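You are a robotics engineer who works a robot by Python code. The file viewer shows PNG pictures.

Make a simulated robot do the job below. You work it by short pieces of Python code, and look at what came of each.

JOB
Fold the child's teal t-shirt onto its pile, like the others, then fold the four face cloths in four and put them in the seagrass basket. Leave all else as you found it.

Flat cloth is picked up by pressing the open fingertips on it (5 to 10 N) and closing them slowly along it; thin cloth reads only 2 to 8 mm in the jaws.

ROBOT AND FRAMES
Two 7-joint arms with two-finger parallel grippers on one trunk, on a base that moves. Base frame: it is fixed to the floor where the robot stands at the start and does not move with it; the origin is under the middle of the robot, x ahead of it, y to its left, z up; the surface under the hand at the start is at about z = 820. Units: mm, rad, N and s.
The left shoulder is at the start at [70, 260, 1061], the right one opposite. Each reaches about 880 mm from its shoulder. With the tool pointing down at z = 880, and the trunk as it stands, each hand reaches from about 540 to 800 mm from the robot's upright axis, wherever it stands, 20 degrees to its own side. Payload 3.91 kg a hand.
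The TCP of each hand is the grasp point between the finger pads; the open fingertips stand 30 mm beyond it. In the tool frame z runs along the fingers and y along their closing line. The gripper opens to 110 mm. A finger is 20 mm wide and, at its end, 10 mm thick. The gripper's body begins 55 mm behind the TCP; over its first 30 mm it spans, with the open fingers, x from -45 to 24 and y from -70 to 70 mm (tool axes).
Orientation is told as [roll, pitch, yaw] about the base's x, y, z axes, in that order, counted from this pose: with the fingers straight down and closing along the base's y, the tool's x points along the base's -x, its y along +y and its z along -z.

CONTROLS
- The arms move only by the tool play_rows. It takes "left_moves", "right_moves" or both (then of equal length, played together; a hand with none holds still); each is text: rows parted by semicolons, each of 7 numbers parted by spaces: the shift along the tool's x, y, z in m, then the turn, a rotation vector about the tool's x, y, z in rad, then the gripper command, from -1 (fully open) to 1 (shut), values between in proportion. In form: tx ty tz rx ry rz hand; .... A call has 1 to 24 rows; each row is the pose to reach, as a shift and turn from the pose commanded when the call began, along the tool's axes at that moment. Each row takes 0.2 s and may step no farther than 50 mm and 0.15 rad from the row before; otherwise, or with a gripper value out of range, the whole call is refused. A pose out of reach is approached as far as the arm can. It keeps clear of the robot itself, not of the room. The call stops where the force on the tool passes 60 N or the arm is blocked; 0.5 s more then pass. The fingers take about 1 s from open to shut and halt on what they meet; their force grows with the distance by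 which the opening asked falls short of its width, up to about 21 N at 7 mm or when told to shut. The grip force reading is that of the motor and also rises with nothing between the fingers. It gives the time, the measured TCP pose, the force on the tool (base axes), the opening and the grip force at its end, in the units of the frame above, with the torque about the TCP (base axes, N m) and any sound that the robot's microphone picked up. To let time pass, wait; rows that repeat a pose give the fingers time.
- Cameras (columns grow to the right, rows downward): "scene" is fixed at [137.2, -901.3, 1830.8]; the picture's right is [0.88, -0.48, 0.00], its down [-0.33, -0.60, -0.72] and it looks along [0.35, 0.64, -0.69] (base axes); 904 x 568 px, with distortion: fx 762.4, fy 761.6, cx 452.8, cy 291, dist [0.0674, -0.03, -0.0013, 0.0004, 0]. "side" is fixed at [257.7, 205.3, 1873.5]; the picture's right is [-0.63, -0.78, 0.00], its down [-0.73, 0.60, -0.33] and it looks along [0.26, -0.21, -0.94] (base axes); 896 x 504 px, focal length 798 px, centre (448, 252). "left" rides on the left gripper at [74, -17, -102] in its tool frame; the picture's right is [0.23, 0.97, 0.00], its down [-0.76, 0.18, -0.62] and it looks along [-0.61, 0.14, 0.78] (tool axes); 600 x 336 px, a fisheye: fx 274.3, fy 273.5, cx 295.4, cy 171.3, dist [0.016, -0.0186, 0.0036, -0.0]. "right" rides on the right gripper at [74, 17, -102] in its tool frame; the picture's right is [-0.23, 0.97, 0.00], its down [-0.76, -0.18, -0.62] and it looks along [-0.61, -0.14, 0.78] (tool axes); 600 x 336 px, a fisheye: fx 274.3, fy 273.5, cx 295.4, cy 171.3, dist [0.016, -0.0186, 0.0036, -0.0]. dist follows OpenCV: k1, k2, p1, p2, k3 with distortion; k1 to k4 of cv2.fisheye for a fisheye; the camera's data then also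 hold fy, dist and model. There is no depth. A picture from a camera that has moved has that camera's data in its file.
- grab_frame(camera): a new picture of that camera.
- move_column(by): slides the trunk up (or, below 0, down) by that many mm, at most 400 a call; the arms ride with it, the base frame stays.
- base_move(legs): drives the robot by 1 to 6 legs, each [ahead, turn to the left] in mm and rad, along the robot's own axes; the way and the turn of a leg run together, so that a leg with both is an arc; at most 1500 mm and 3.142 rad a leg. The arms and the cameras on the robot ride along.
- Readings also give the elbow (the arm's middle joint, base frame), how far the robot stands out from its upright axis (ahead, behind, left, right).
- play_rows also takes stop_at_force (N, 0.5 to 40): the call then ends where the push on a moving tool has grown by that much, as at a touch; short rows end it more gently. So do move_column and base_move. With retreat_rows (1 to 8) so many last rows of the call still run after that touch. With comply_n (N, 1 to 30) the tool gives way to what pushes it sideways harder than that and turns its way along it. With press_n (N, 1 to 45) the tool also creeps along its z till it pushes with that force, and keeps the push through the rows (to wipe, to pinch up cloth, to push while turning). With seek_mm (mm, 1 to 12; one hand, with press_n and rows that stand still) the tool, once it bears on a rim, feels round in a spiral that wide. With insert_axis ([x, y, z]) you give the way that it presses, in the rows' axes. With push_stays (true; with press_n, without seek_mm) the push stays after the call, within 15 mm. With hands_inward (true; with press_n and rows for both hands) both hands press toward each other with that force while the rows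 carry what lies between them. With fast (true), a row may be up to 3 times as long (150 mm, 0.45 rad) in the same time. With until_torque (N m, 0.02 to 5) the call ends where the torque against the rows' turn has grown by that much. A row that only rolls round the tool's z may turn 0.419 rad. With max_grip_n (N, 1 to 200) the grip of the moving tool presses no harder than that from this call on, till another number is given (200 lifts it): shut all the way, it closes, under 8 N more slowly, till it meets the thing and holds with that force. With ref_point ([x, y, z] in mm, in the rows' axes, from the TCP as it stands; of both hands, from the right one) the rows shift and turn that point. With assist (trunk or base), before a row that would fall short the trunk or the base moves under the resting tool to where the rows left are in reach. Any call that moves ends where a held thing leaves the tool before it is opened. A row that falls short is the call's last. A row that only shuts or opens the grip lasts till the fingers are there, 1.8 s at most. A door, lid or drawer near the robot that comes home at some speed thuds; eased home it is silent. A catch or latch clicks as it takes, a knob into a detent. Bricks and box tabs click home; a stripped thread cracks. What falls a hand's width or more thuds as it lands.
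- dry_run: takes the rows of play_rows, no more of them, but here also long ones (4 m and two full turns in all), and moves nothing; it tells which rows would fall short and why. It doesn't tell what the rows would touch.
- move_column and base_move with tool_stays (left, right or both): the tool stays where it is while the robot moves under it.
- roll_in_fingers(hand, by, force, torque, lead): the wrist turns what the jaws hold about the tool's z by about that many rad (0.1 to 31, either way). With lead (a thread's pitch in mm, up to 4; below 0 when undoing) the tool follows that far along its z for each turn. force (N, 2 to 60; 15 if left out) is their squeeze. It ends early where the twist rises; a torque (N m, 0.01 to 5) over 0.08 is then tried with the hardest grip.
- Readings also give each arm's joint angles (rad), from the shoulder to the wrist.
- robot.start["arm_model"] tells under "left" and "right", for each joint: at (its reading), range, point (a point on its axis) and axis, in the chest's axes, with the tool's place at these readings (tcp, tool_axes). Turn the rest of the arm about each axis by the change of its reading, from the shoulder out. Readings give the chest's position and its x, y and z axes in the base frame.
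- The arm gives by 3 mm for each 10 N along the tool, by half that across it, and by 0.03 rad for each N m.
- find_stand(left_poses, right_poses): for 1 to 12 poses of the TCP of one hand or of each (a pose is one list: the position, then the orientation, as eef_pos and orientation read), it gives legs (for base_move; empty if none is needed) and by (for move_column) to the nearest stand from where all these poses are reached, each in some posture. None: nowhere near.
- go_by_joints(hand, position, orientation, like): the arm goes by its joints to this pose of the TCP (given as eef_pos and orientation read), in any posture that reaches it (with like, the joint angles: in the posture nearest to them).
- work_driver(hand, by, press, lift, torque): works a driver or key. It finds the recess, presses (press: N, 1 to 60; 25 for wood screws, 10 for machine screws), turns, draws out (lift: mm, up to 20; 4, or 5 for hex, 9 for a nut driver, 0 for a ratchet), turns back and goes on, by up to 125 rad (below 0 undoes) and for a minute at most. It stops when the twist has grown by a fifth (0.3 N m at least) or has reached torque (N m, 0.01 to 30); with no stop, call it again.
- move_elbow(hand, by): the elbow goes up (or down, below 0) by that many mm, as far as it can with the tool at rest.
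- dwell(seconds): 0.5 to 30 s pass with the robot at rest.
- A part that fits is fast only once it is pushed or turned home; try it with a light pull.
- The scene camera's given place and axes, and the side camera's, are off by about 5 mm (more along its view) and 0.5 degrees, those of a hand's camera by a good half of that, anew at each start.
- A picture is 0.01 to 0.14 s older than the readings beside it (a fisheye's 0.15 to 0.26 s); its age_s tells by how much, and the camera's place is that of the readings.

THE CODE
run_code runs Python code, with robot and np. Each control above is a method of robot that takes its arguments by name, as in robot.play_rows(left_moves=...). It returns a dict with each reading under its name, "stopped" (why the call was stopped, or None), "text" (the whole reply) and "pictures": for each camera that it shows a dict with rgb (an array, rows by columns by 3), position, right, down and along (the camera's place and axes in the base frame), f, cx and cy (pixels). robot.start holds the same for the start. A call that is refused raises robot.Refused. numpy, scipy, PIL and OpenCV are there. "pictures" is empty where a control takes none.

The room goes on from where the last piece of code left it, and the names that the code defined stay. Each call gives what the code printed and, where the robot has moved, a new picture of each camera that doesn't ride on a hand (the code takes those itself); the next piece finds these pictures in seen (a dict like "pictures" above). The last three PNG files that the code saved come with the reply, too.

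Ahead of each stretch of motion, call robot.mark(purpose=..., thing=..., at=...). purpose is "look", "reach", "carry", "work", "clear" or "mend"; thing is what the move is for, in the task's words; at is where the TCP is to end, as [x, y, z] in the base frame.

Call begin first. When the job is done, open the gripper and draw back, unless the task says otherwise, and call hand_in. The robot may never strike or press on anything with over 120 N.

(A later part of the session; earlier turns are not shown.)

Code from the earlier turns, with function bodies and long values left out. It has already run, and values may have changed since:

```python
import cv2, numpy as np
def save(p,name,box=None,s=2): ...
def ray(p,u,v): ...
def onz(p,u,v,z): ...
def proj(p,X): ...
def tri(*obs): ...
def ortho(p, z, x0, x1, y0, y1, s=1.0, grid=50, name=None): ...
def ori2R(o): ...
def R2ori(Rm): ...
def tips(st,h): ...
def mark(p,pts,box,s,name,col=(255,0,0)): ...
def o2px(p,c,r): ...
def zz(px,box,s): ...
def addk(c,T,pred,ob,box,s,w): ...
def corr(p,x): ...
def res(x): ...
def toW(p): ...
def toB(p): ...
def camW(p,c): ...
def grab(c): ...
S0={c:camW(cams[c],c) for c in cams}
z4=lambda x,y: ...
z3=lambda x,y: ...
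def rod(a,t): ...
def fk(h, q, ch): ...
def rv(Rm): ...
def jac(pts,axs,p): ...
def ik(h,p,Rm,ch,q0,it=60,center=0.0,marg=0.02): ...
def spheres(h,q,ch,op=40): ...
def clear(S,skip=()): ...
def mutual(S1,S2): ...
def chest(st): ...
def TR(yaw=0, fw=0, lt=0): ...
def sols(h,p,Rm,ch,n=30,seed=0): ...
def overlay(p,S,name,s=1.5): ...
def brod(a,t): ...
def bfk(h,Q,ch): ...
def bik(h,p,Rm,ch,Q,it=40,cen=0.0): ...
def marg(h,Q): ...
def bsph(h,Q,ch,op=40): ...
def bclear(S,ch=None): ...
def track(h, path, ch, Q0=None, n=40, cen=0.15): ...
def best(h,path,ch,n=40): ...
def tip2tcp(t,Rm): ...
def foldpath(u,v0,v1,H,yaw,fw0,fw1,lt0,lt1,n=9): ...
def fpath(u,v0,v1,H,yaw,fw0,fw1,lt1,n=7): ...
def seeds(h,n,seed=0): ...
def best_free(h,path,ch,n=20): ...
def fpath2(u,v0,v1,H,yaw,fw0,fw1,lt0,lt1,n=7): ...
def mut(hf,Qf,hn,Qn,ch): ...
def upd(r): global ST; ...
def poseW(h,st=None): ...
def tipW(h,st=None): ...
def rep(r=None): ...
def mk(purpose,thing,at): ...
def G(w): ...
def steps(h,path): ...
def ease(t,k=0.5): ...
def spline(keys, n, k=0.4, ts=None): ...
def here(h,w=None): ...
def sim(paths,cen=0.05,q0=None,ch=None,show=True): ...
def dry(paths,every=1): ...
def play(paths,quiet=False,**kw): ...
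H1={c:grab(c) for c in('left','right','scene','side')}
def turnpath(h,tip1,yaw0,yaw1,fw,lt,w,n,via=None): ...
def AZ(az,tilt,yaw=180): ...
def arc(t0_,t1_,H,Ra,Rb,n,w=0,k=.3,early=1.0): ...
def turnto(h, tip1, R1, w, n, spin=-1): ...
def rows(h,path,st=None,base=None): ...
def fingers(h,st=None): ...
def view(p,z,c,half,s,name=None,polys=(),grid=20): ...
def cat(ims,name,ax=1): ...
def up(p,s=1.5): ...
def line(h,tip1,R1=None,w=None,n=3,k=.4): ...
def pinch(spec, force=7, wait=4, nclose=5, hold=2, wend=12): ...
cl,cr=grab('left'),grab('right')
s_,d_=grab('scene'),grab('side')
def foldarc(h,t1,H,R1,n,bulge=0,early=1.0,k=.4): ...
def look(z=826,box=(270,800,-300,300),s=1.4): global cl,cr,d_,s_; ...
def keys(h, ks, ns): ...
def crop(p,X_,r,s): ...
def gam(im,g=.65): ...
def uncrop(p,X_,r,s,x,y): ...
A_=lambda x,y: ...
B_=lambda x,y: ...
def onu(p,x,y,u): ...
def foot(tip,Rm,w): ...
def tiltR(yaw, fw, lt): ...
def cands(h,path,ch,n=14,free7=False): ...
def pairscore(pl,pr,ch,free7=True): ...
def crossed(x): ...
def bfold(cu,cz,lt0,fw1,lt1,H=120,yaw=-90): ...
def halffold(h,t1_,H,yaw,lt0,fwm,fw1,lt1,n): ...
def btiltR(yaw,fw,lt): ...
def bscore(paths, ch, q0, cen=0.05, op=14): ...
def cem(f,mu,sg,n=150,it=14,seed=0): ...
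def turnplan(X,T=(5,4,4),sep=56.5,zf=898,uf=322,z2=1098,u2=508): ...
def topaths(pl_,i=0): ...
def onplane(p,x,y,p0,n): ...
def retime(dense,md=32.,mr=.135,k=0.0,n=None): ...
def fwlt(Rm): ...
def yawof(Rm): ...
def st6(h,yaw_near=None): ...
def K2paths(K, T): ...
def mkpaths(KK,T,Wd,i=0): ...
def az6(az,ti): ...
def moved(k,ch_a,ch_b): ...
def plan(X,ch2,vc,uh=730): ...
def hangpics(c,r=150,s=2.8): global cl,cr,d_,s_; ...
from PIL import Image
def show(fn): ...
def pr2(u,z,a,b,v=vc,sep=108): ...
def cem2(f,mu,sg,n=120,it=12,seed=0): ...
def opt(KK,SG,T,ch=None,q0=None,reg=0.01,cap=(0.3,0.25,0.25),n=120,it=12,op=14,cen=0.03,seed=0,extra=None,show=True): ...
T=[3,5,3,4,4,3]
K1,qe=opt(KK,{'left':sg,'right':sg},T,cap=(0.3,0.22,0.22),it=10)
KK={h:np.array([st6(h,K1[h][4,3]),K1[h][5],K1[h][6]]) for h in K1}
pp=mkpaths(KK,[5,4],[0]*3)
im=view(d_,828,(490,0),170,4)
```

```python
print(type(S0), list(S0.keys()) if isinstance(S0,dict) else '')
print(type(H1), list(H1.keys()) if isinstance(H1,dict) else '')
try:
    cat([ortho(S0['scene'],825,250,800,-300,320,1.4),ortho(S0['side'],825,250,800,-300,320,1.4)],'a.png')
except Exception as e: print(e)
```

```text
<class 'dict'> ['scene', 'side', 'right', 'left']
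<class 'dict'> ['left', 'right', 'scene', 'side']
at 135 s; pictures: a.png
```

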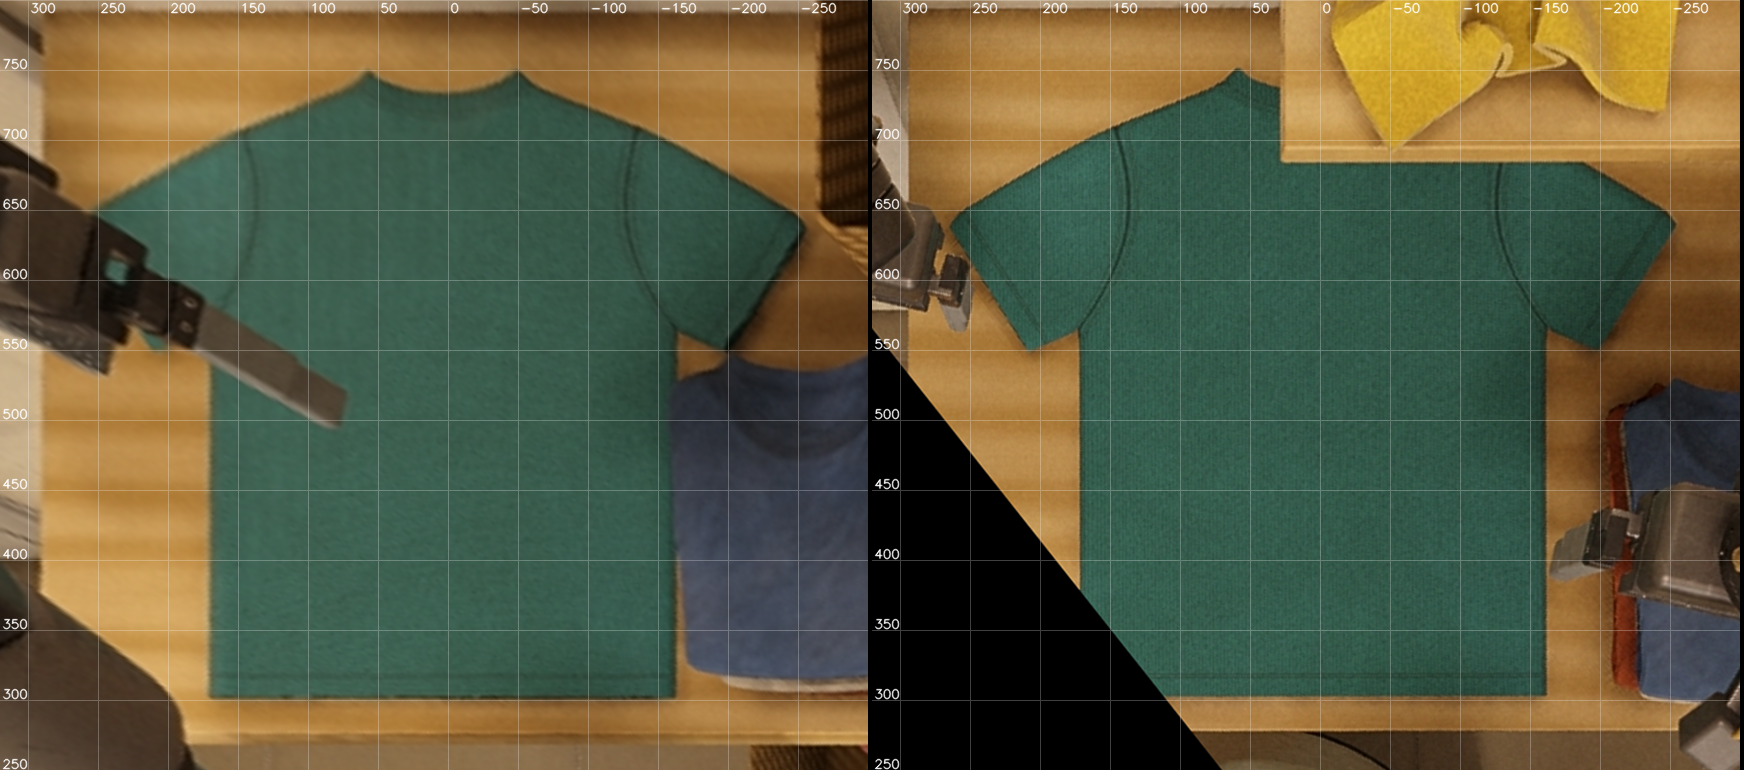

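```python
kl=st6('left',96); kr=st6('right',227)
KK={'left':[kl,[322,62,856,96,7,-24],[360,75,915,115,14,-20],[515,92,900,185,30,-6]],
    'right':[kr,[321,-52,856,227,16,25],[360,-70,915,215,22,20],[520,-120,900,180,30,6]]}
T=[3,3,9]
pp=mkpaths({h:np.array(KK[h],float) for h in KK},T,[0,24,32,32])
for h in pp: pp[h]=[(t,R,max(w,22)) for t,R,w in pp[h]]
print([steps(h,pp[h]) for h in pp]); sim(pp,0.03)
print([round(x[2]) for x in pp['left']])
```

```text
[(np.float64(30.7), np.float64(0.149)), (np.float64(31.0), np.float64(0.091))]
left end q [ 1.3   0.29 -1.87  1.61 -0.9  -0.75 -0.32] margin 0.43 at 0 clear 88.0 0 (80, 'counter/finger') err 0.0 at 12
right end q [ 1.35  0.37 -1.97  1.65 -0.79 -0.69 -0.46] margin 0.4 at 5 clear 54.0 0 (54, 'pile/body') err 0.0 at 5
 mutual (67, 'cam/cam')
[22, 22, 24, 27, 29, 32, 32, 32, 32, 32, 32, 32, 32, 32, 32]
at 135 s; pictures: none, as the robot has not moved
```

```python
mk('mend','teal t-shirt',(500,95,926))
play(pp)
look(z=828,box=(250,800,-300,300),s=1.4)
cat([gam(np.array(view(cl,826,(540,70),70,6))),gam(np.array(view(cr,830,(545,-110),70,6)))],'c.png')
```

```text
t 138.9 stopped None chest [ -67.6    7.9 1359.2] -0.4
  left tip [515.   91.8 898.8] z [ 0.5  -0.09 -0.86] y [ 0.05 -0.99  0.13] op 32.6 gf 0.0 F [ 0.5 -0.   0.5] q [ 1.3   0.29 -1.88  1.62 -0.9  -0.74 -0.31] (93, 'shelf/w5')
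  right tip [ 520.7 -120.9  899. ] z [ 0.5   0.1  -0.86] y [ 0.02 -0.99 -0.1 ] op 32.2 gf 0.1 F [-0.2 -0.2  0.3] q [ 1.37  0.36 -2.01  1.66 -0.76 -0.67 -0.44] (69, 'shelf/w5')
at 139 s; pictures: scene, side, a.png, b.png, c.png
```

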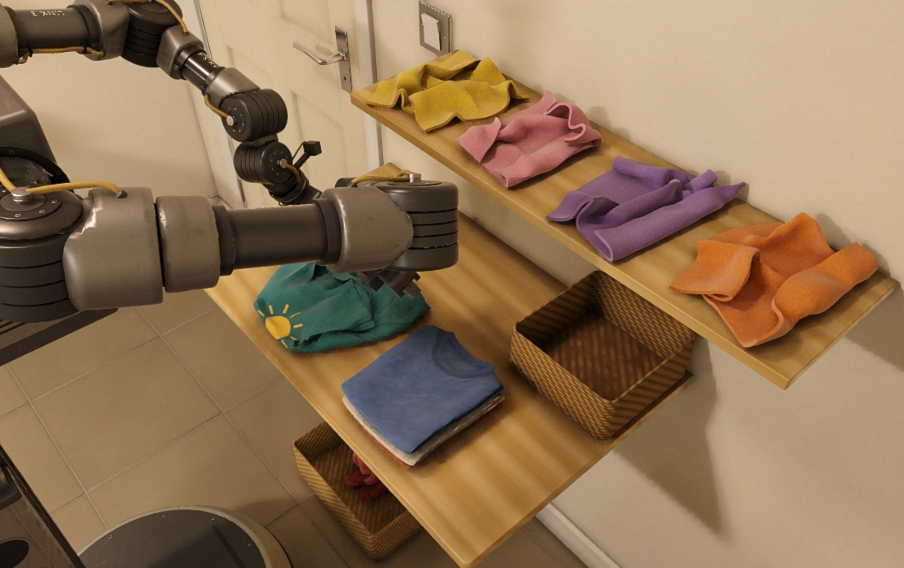

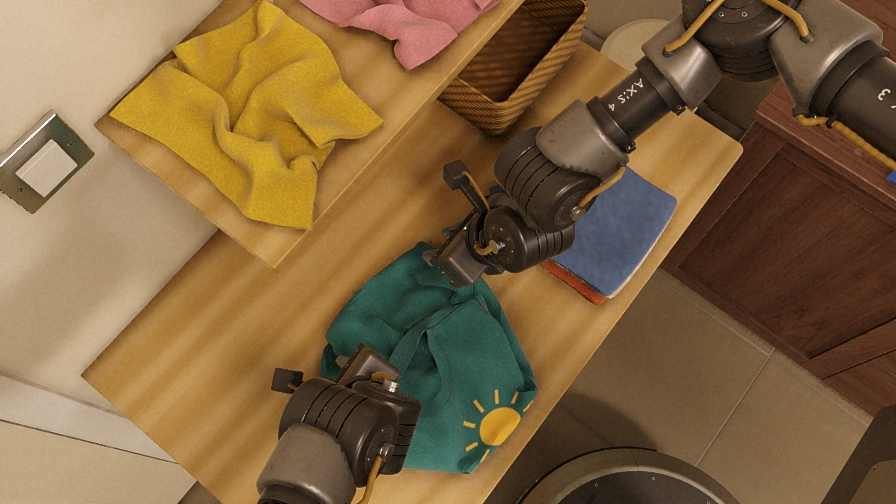

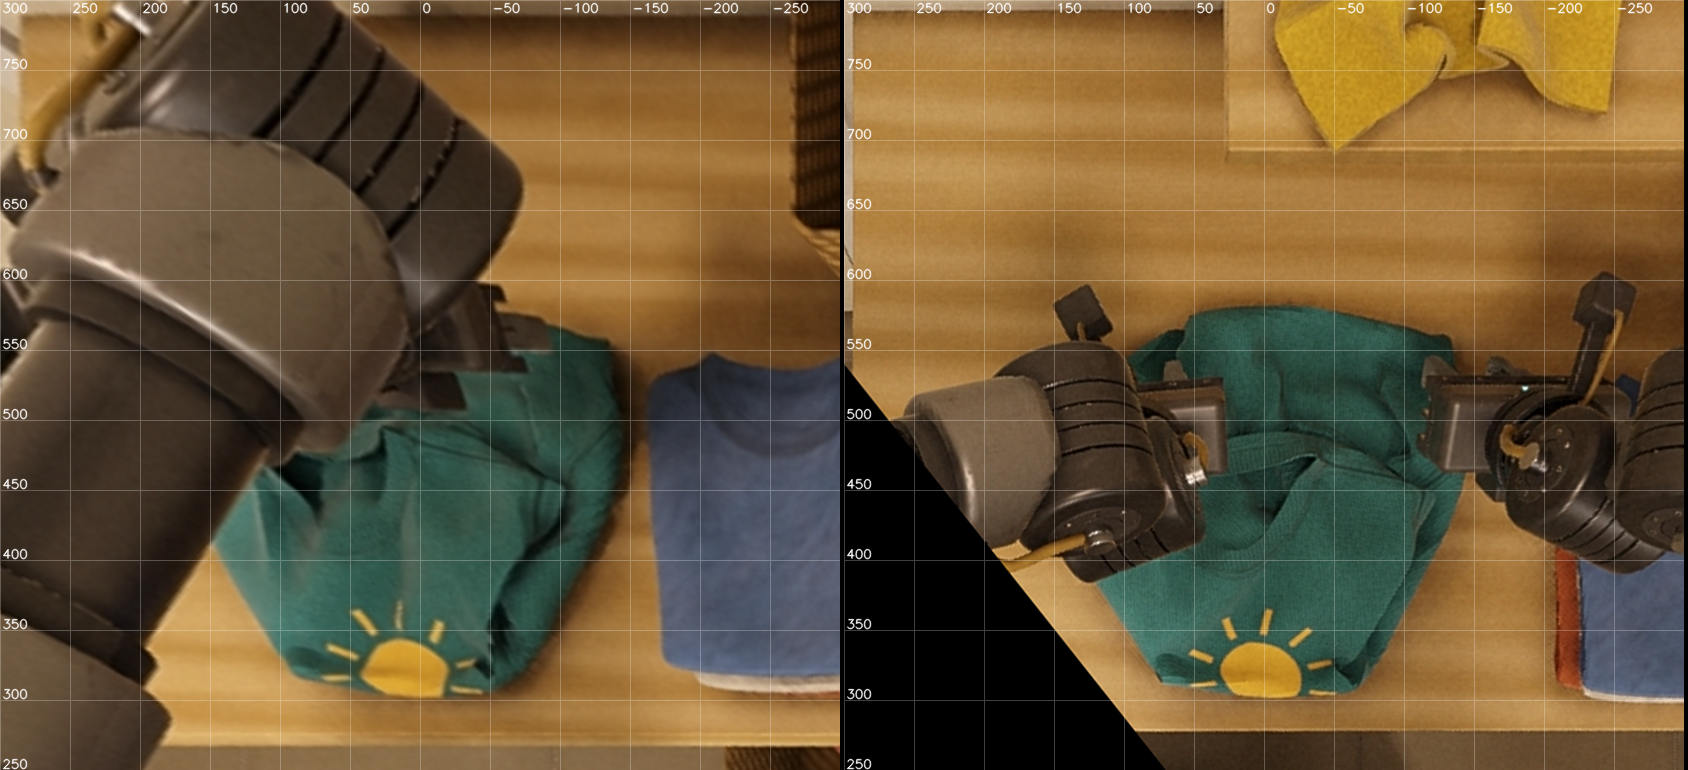

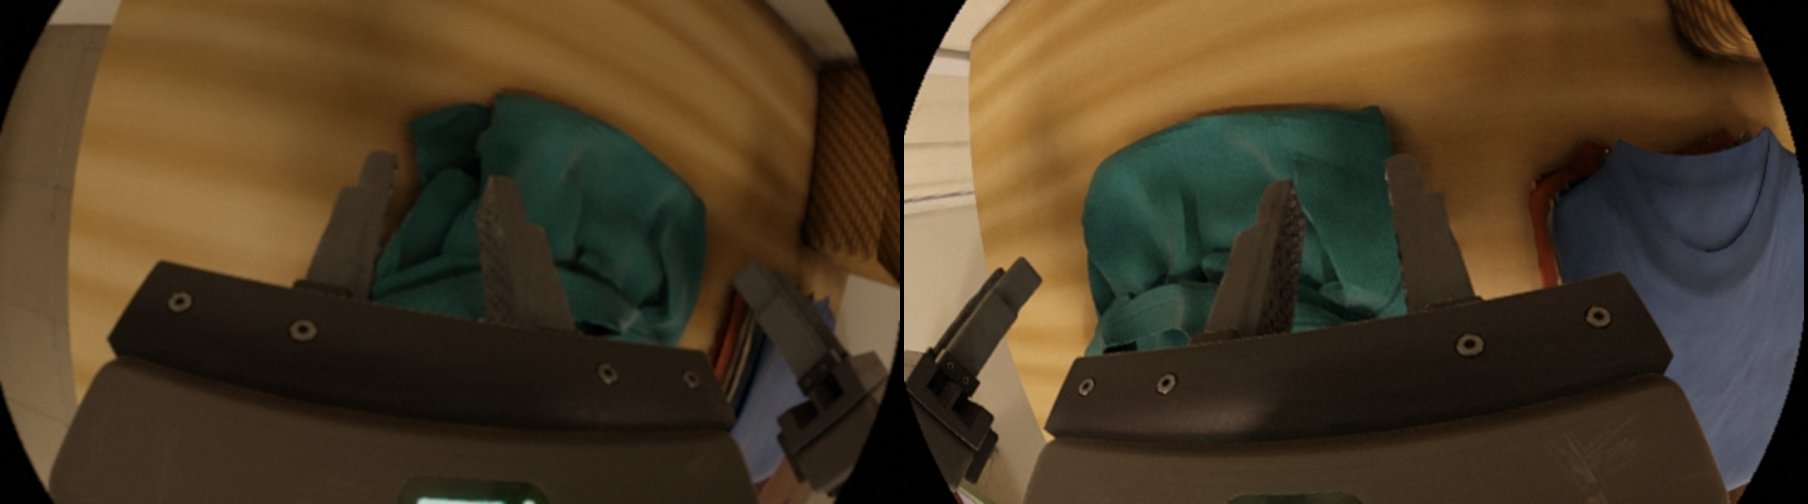

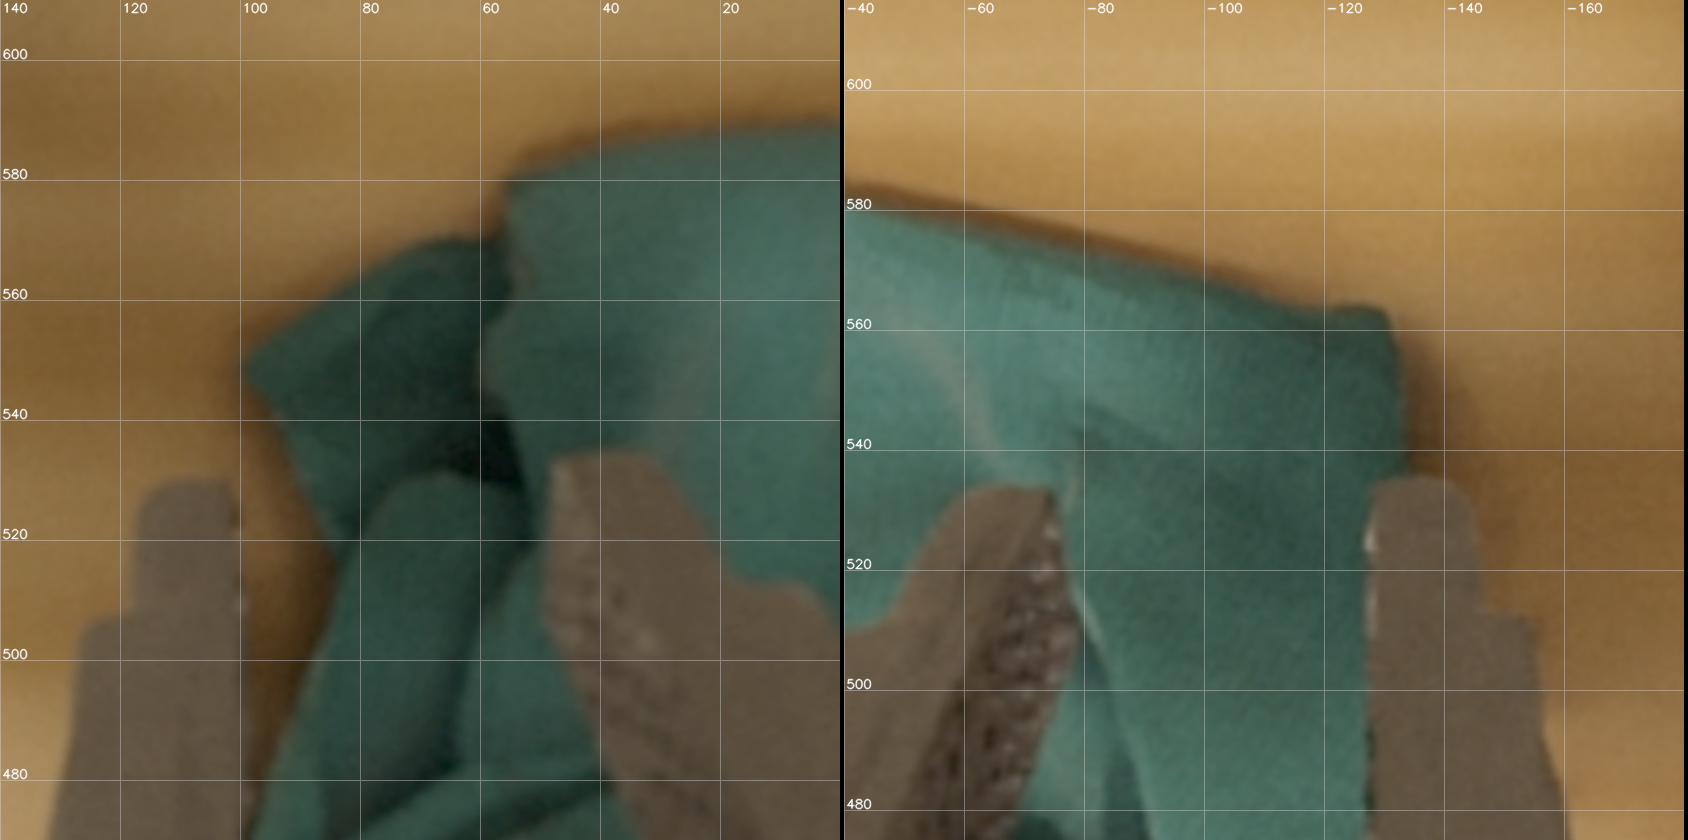

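```python
RL=AZ(28,25); RR=AZ(-5,28)
tl=np.array([547,77,833.]); tr=np.array([548,-112,835.])
cat([gam(np.array(view(cl,826,(540,70),70,6,polys=foot(tl,RL,25)))),gam(np.array(view(cr,830,(545,-110),70,6,polys=foot(tr,RR,29))))],'c.png')
pp={'left':keys('left',[(tl+[-6,0,25],RL,25),(tl,RL,25)],[4,2]),'right':keys('right',[(tr+[-6,0,25],RR,29),(tr,RR,29)],[4,2])}
print([steps(h,pp[h]) for h in pp]); sim(pp,0.03)
```

```text
[(np.float64(14.8), np.float64(0.114)), (np.float64(13.3), np.float64(0.038))]
left end q [ 1.18 -0.06 -1.84  0.92 -1.1  -0.6  -0.1 ] margin 0.27 at 3 clear 26.0 3 (26, 'shelf/w5') err 0.0 at 5
right end q [ 1.26  0.18 -2.02  1.29 -0.81 -0.61 -0.43] margin 0.54 at 5 clear 39.0 5 (39, 'pile/body') err 0.0 at 2
 mutual (8, 'w6/w6')
at 139 s; pictures: c.png
```

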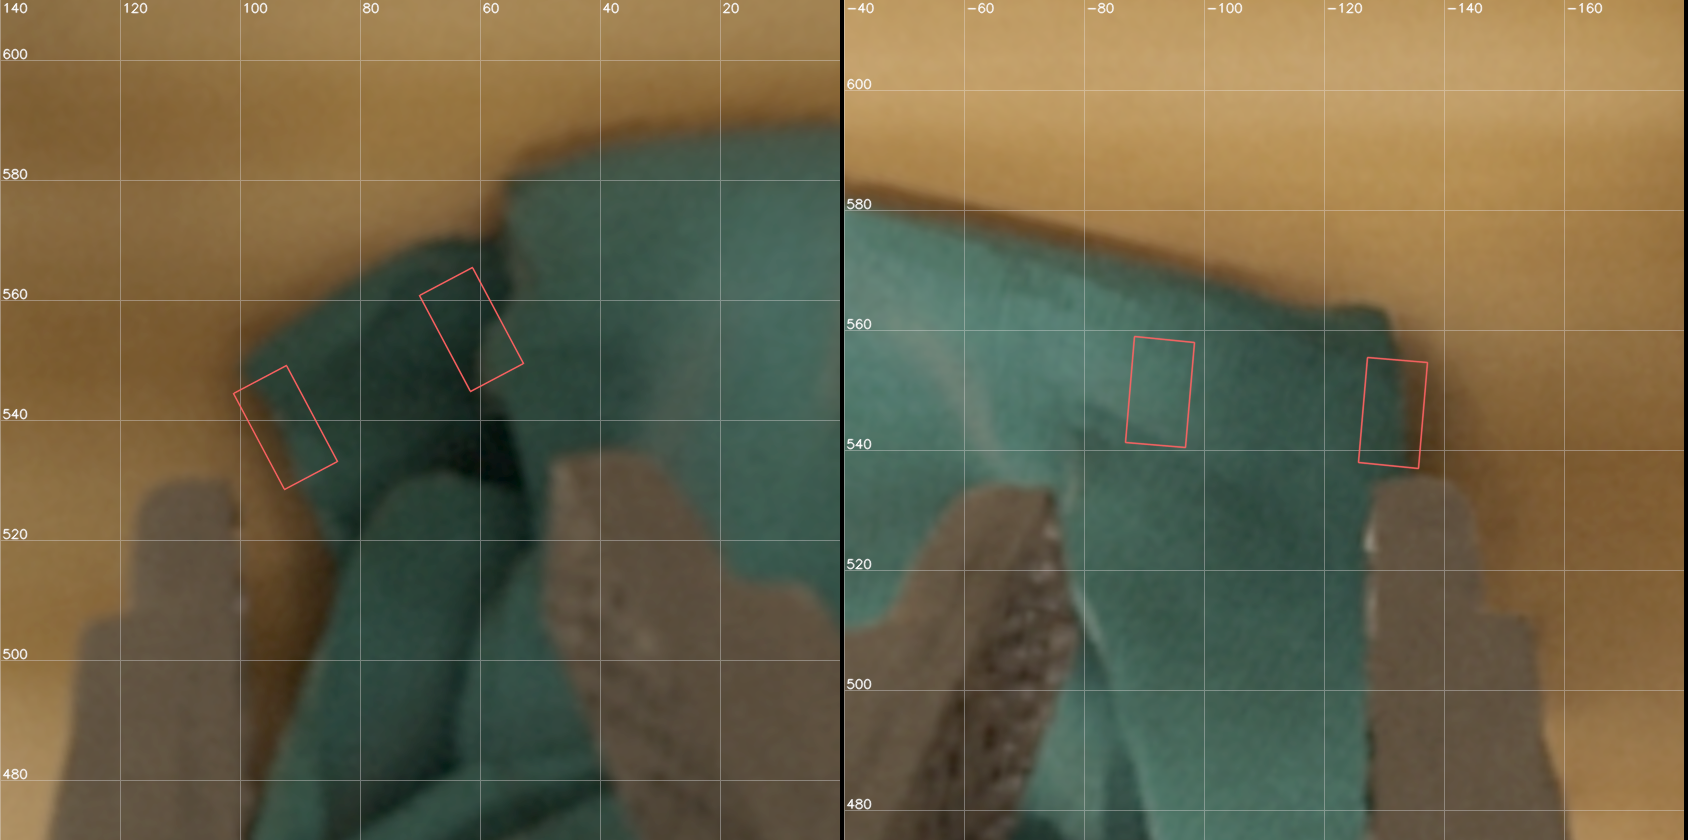

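```python
RL=AZ(17,29); RR=AZ(6,29)
tl=np.array([546,77,833.]); tr=np.array([548,-112,835.])
pp={'left':keys('left',[(tl+[-6,0,25],RL,25),(tl,RL,25)],[3,2]),'right':keys('right',[(tr+[-6,0,25],RR,29),(tr,RR,29)],[3,2])}
print([steps(h,pp[h]) for h in pp]); sim(pp,0.03)
mk('reach','teal t-shirt hem corners',(532,73,859))
play(pp)
pinch({'left':1,'right':-1},force=7)
look(z=828,box=(400,700,-200,200),s=2)
```

```text
[(np.float64(20.0), np.float64(0.093)), (np.float64(16.6), np.float64(0.044))]
left end q [ 1.19  0.01 -1.89  1.09 -1.   -0.69 -0.22] margin 0.37 at 2 clear 47.0 2 (47, 'shelf/w5') err 0.0 at 1
right end q [ 1.28  0.24 -2.07  1.35 -0.65 -0.58 -0.66] margin 0.49 at 4 clear 29.0 4 (29, 'pile/body') err 0.0 at 0
 mutual (35, 'body/body')
t 140.5 stopped None chest [ -68.     7.3 1359.8] -0.4
  left tip [546.3  76.4 833. ] z [ 0.46  0.14 -0.88] y [ 0.29 -0.96 -0.01] op 24.6 gf 0.0 F [-0.4 -0.6 -0.1] q [ 1.19  0.01 -1.91  1.09 -1.   -0.68 -0.22] (58, 'shelf/w5')
  right tip [ 548.  -112.3  835.1] z [ 0.48  0.05 -0.88] y [ 0.11 -0.99  0.  ] op 29.2 gf 0.1 F [-0.4 -0.3  0.2] q [ 1.28  0.23 -2.08  1.35 -0.66 -0.58 -0.65] (30, 'pile/body')
t 143.1 stopped None chest [ -70.1    7.5 1359.8] -0.4
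  left tip [553.6  68.5 827.7] z [ 0.47  0.15 -0.87] y [ 0.29 -0.96 -0.  ] op 0.0 gf 17.1 F [-2.2  0.9  9. ] q [ 1.18 -0.03 -1.92  1.   -0.96 -0.66 -0.26] (59, 'shelf/w5')
  right tip [ 552.7 -100.8  827.3] z [ 0.49  0.05 -0.87] y [ 0.1  -0.99  0.  ] op 3.2 gf 6.6 F [ 0.3 -2.3  7.2] q [ 1.26  0.19 -2.08  1.28 -0.64 -0.57 -0.67] (32, 'pile/body')
at 143 s; pictures: scene, side, a.png, b.png
```

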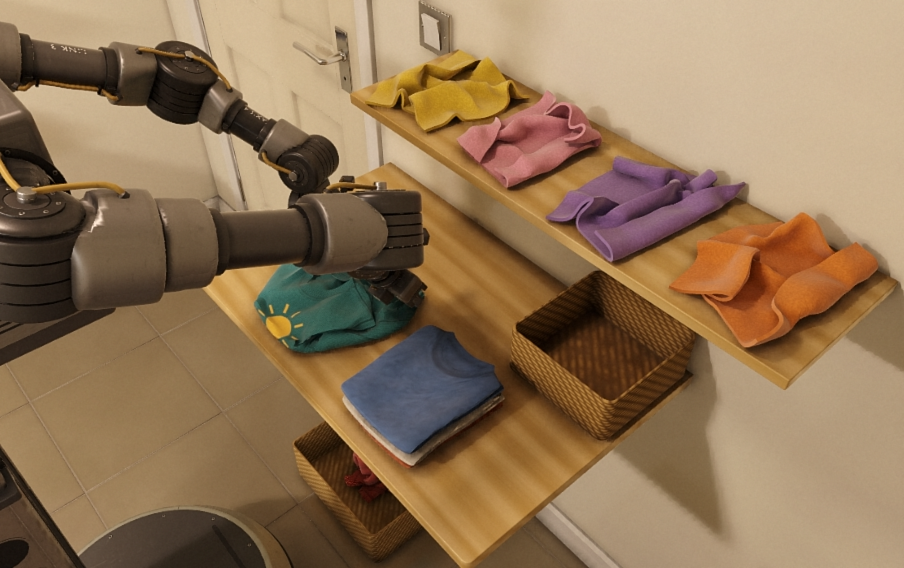

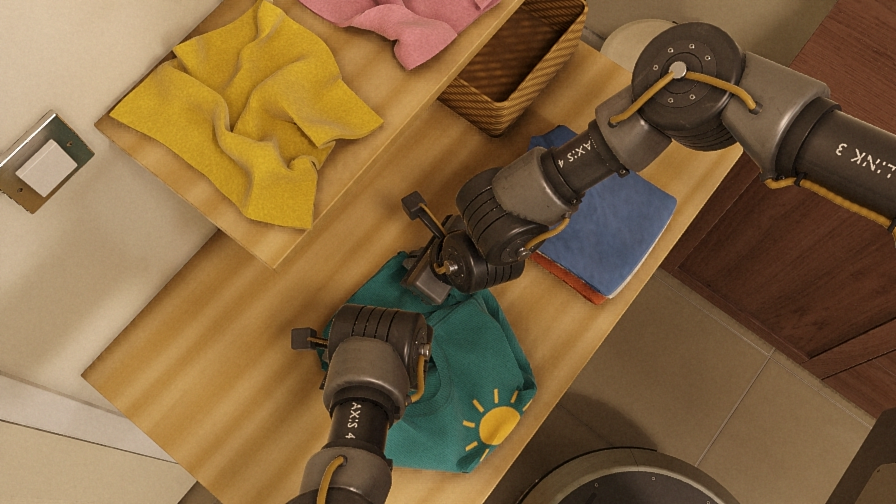

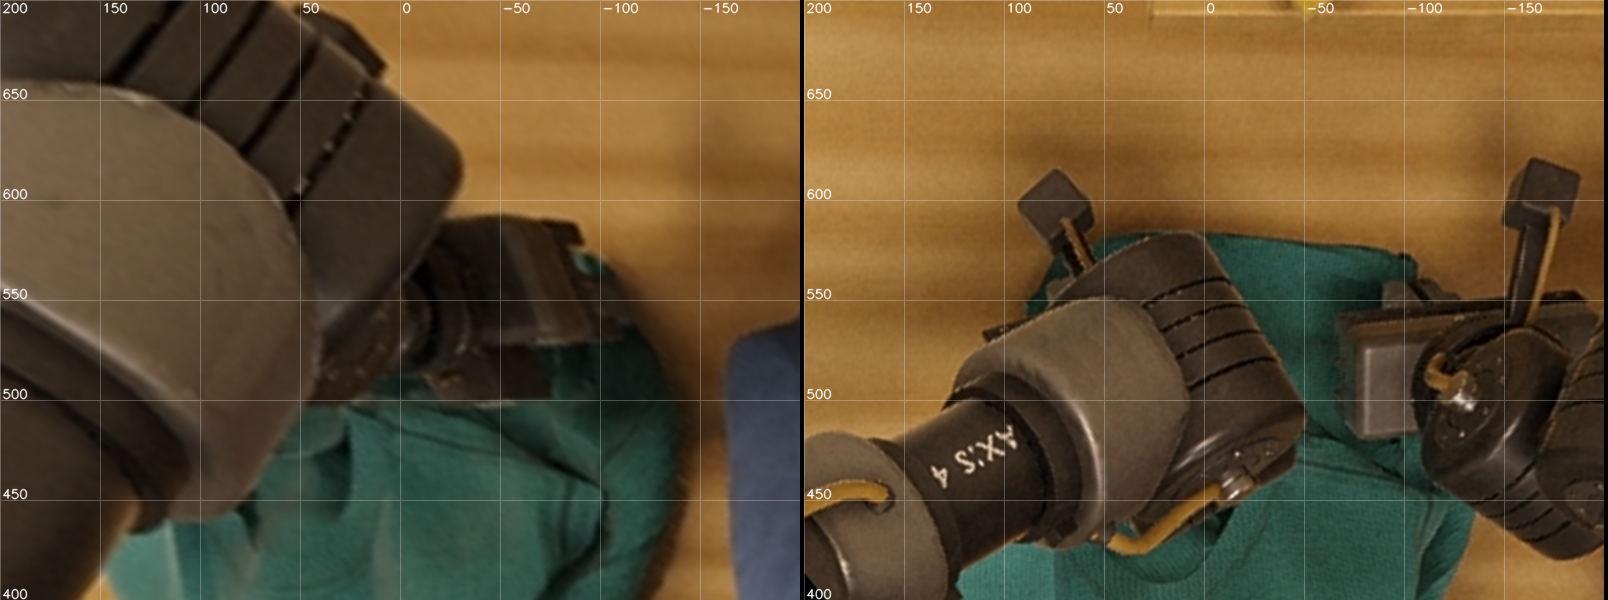

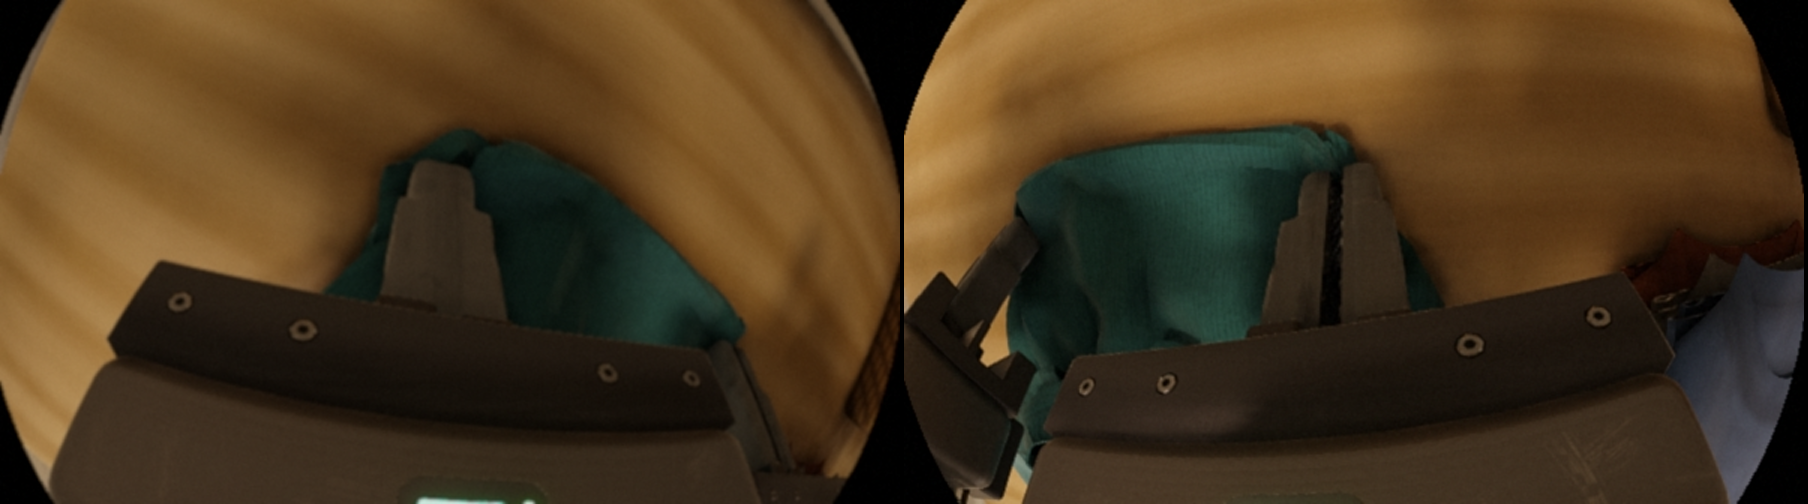

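```python
cat([gam(np.array(view(cl,825,(545,70),70,6)),0.5),gam(np.array(view(cr,828,(545,50),70,6)),0.5)],'c.png')
```

```text
at 143 s; pictures: c.png
```

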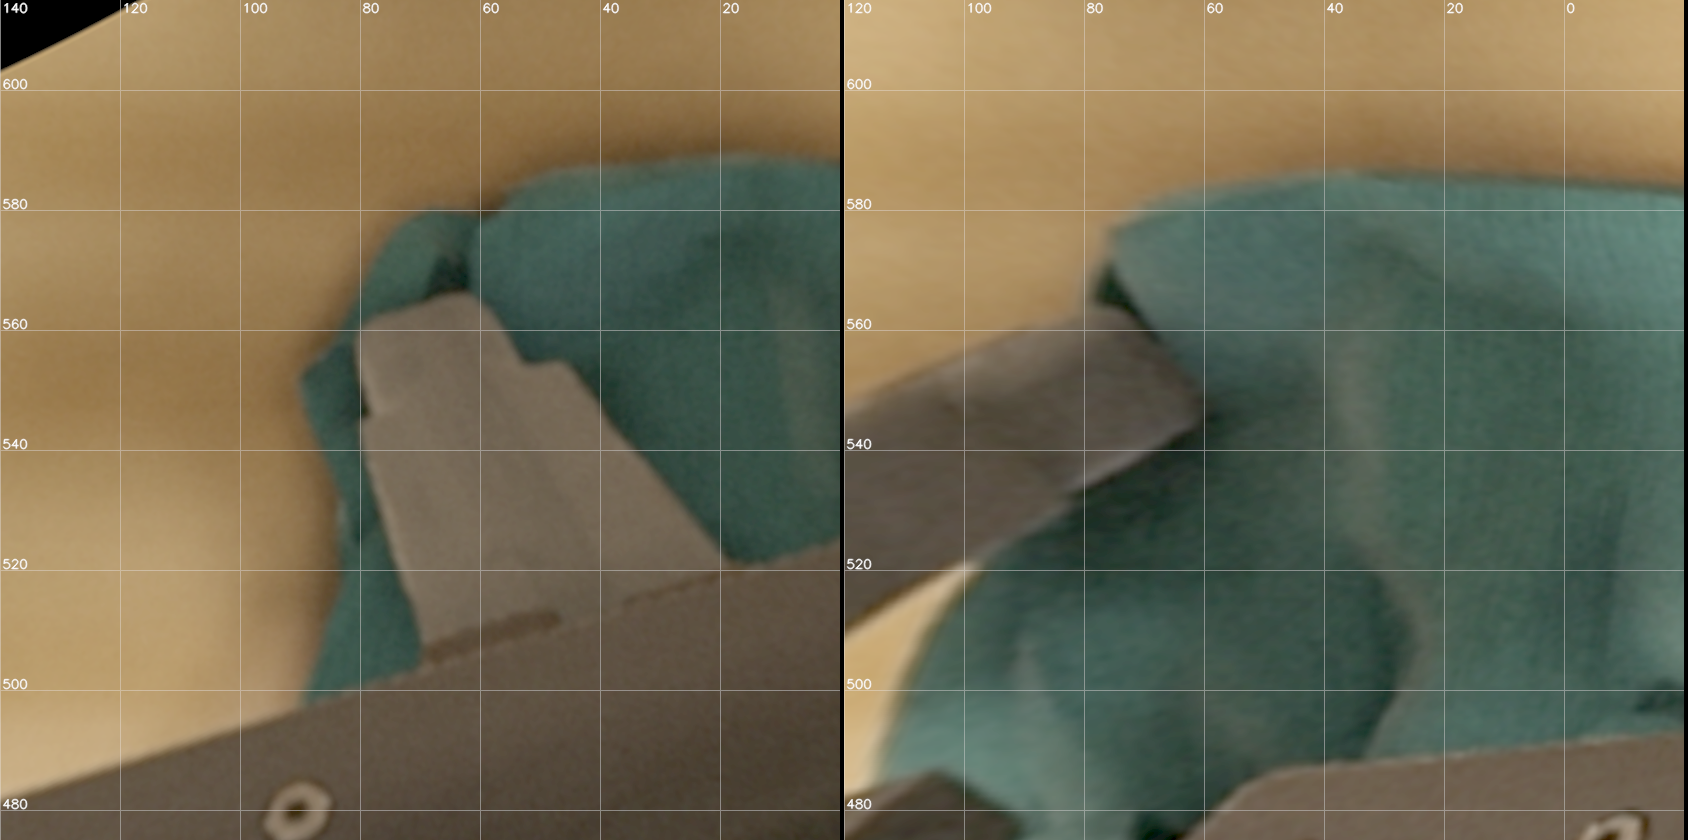

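```python
t0_=tipW('left'); R_=AZ(8,29)
mk('mend','teal t-shirt hem corner',(545,115,853))
play({'left':line('left',t0_+[4,48,0],R_,0,n=6)},press_n=4)
t1_=tipW('left')
play({'left':keys('left',[(t1_+[-3,0,10],R_,0),(t1_+[-10,0,24],R_,32)],[1,3])})
look(z=828,box=(400,700,-200,200),s=2)
cat([gam(np.array(view(cl,825,(550,100),70,6)),0.5),gam(np.array(view(d_,826,(550,100),70,6)),0.5)],'c.png')
```

```text
t 144.7 stopped None chest [ -69.     7.9 1359.7] -0.4
  left tip [555.5 116.3 827.7] z [ 0.48  0.07 -0.87] y [ 0.14 -0.99  0.  ] op 0.0 gf 16.2 F [ 0.1 -0.6  1.1] q [ 1.23  0.14 -1.99  1.22 -0.82 -0.64 -0.4 ] (60, 'counter/finger')
  right tip [ 552.9 -100.2  827.2] z [ 0.49  0.05 -0.87] y [ 0.1  -0.99  0.  ] op 3.2 gf 6.7 F [-1.5 -1.7  7.2] q [ 1.26  0.19 -2.07  1.29 -0.64 -0.57 -0.67] (33, 'pile/body')
t 146.8 stopped None chest [ -68.9    7.7 1359.7] -0.4
  left tip [546.4 116.9 850.4] z [ 0.48  0.07 -0.88] y [ 0.14 -0.99  0.  ] op 32.1 gf 0.1 F [-0.  -0.5 -0.3] q [ 1.26  0.18 -1.96  1.32 -0.9  -0.67 -0.35] (70, 'shelf/w5')
  right tip [ 553.  -100.2  827.2] z [ 0.49  0.05 -0.87] y [ 0.1  -0.99  0.  ] op 3.2 gf 7.1 F [-1.3 -1.8  6.9] q [ 1.26  0.19 -2.07  1.29 -0.64 -0.57 -0.67] (33, 'pile/body')
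at 147 s; pictures: scene, side, a.png, b.png, c.png
```

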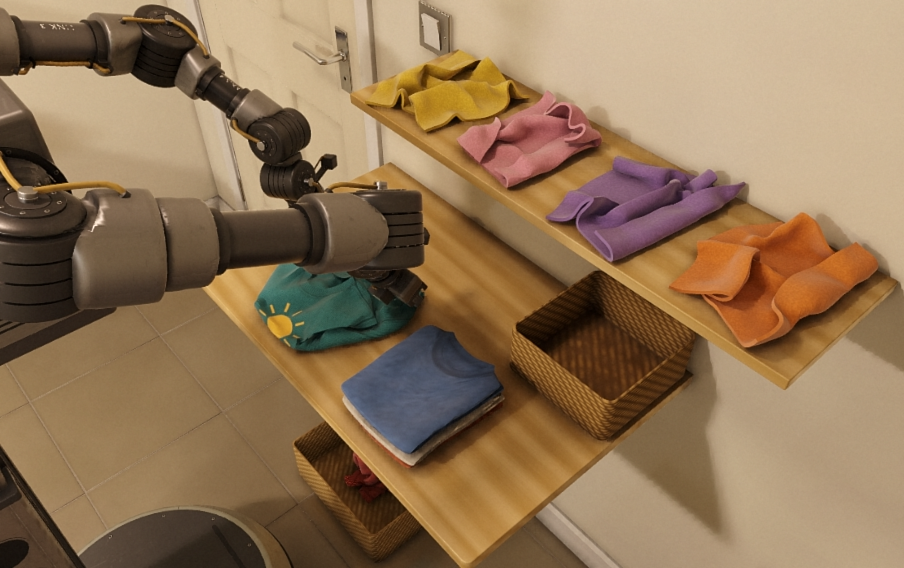

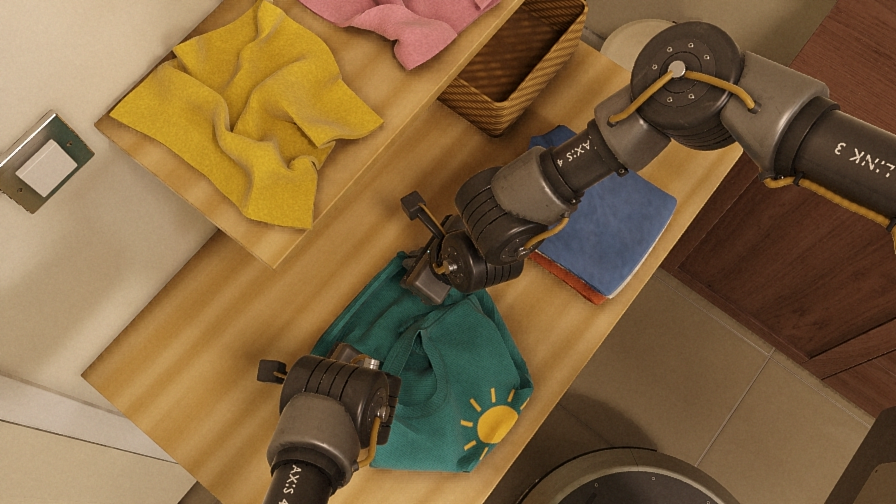

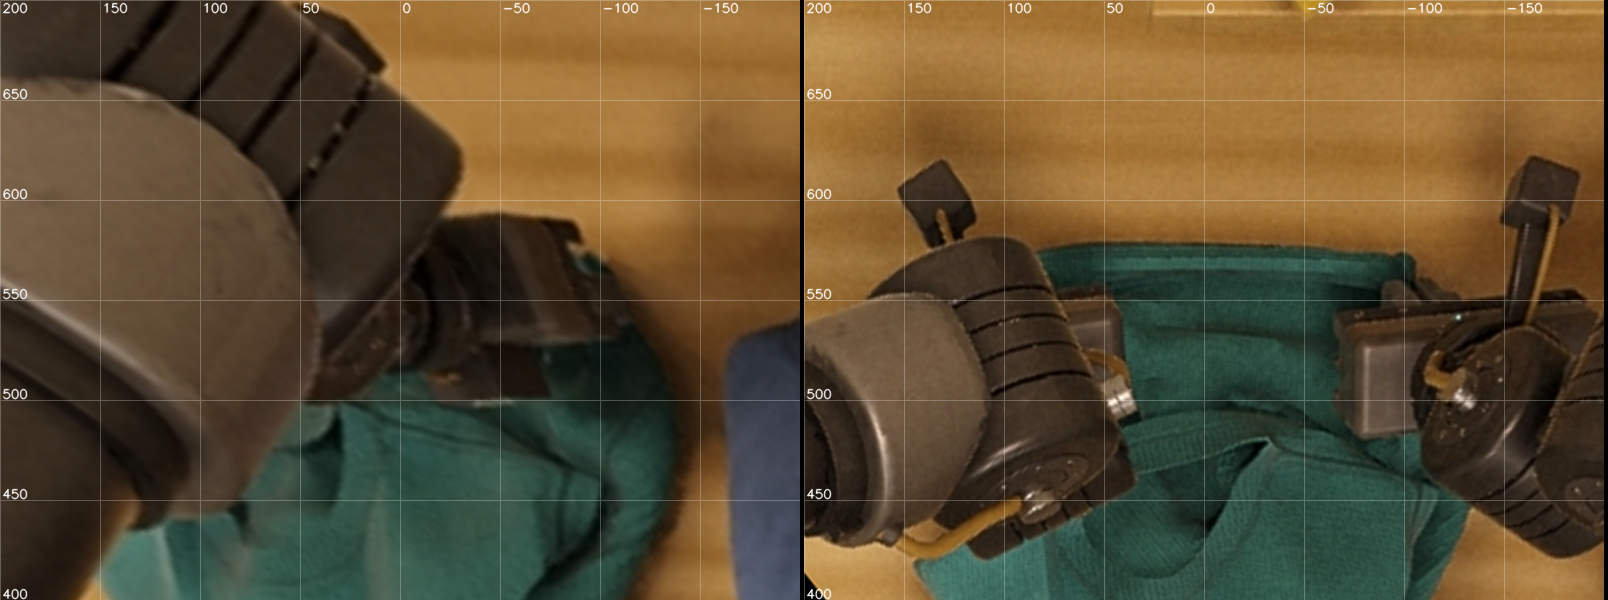

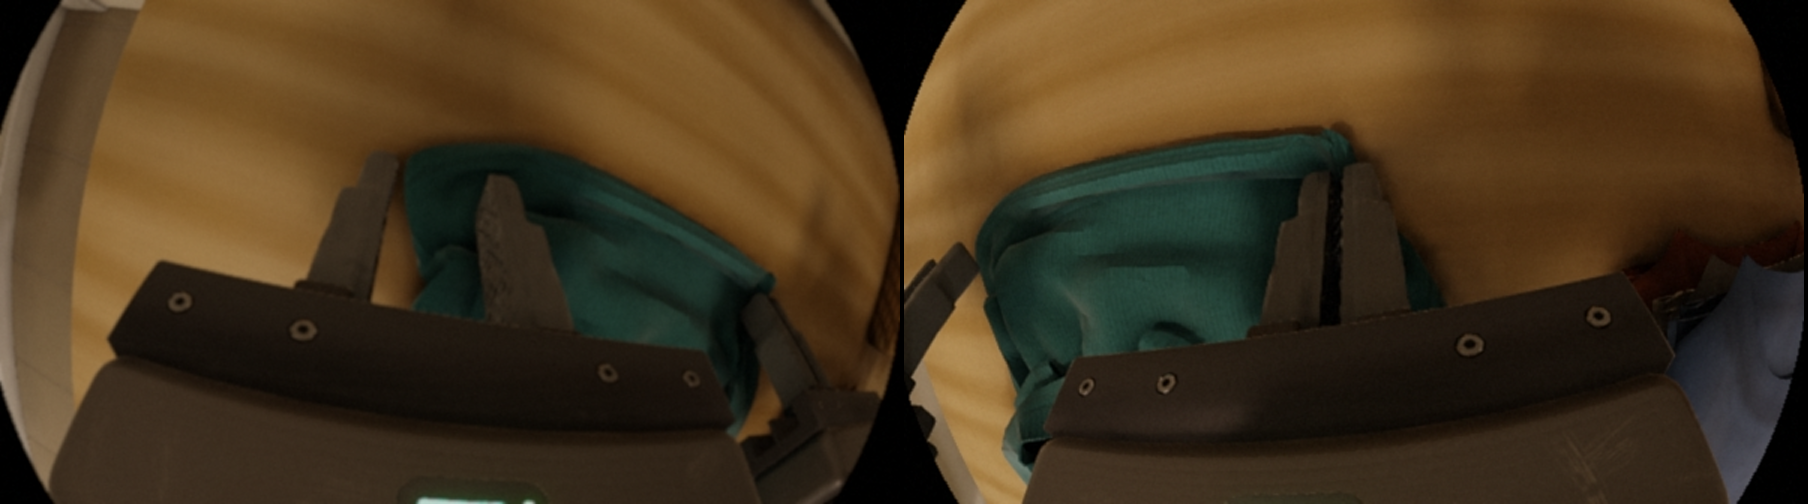

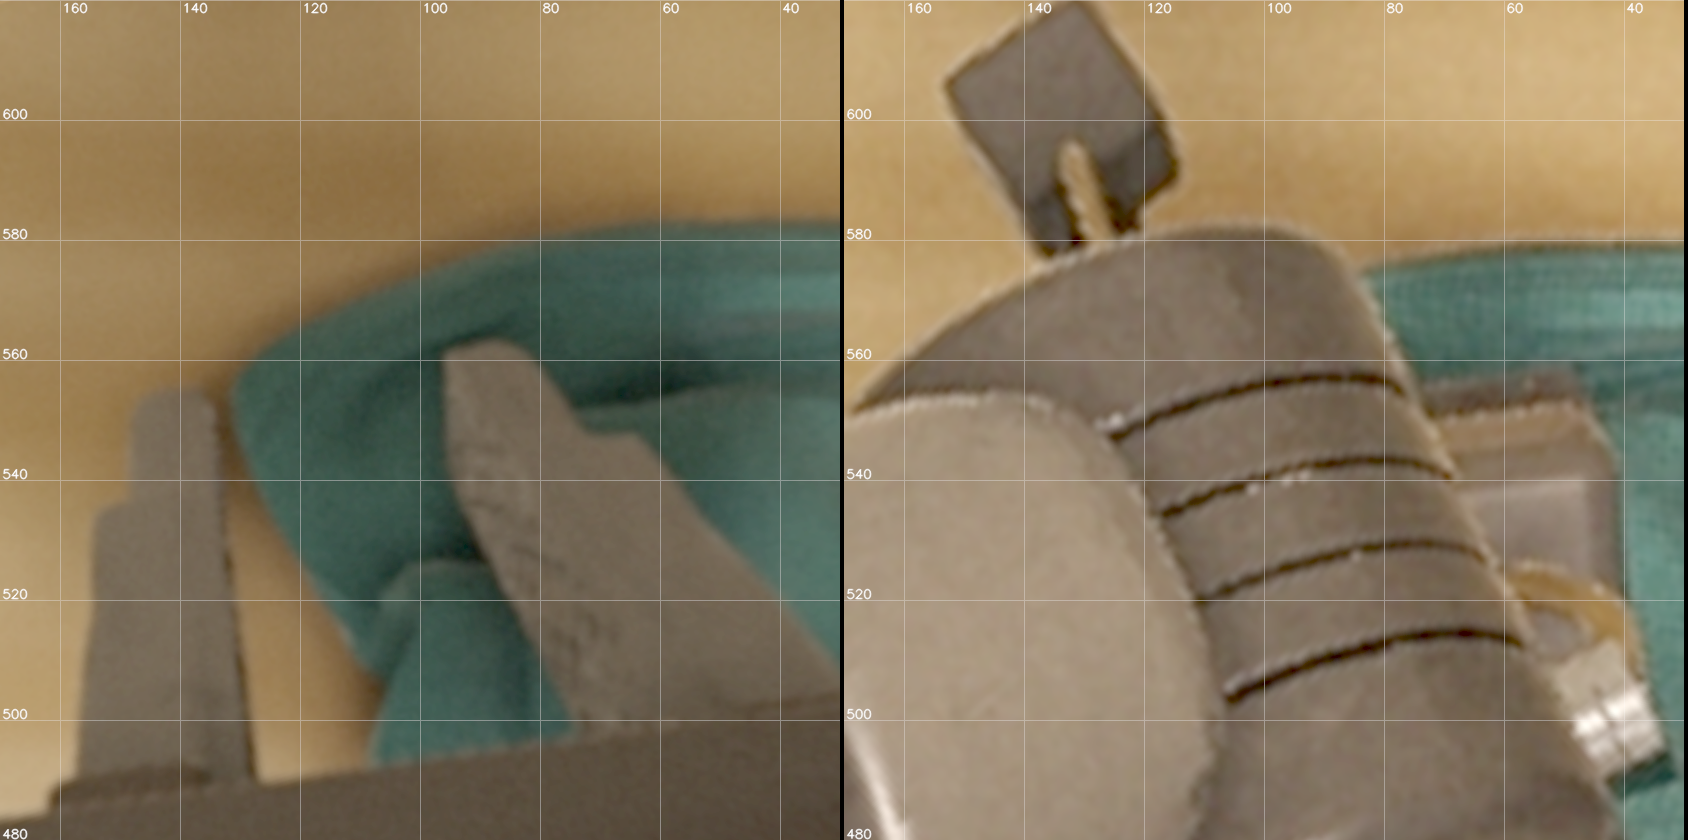

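```python
RL=AZ(15,28); tl=np.array([547,106,832.])
cat([gam(np.array(view(cl,825,(550,100),70,5,polys=foot(tl+[4,0,0],RL,32))),0.5)],'c.png')
mk('mend','teal t-shirt hem corner',(536,100,856))
play({'left':line('left',tl,RL,32,n=2)})
pinch({'left':1},force=7)
look(z=828,box=(400,700,-200,200),s=2)
```

```text
t 147.6 stopped None chest [ -68.9    8.  1359.7] -0.4
  left tip [547.1 106.  832.6] z [ 0.45  0.12 -0.88] y [ 0.26 -0.97  0.  ] op 32.1 gf 0.2 F [-0.5 -0.7  0. ] q [ 1.21  0.09 -1.92  1.17 -0.96 -0.66 -0.26] (62, 'shelf/w5')
  right tip [ 552.9 -100.   827.2] z [ 0.49  0.05 -0.87] y [ 0.1  -0.99  0.  ] op 3.2 gf 6.3 F [-0.9 -2.1  6.3] q [ 1.26  0.19 -2.07  1.29 -0.64 -0.57 -0.67] (33, 'pile/body')
t 150.4 stopped None chest [ -69.6    7.7 1359.7] -0.4
  left tip [554.6  94.3 827. ] z [ 0.46  0.12 -0.88] y [ 0.26 -0.97  0.  ] op 3.5 gf 6.4 F [0.2 0.9 6.1] q [ 1.2   0.05 -1.92  1.09 -0.93 -0.64 -0.3 ] (59, 'shelf/w5')
  right tip [ 553.  -100.1  827.2] z [ 0.49  0.05 -0.87] y [ 0.1  -0.99  0.  ] op 3.2 gf 6.5 F [-0.5 -1.6  6.6] q [ 1.26  0.19 -2.07  1.28 -0.64 -0.57 -0.67] (33, 'pile/body')
at 150 s; pictures: scene, side, c.png, a.png, b.png
```

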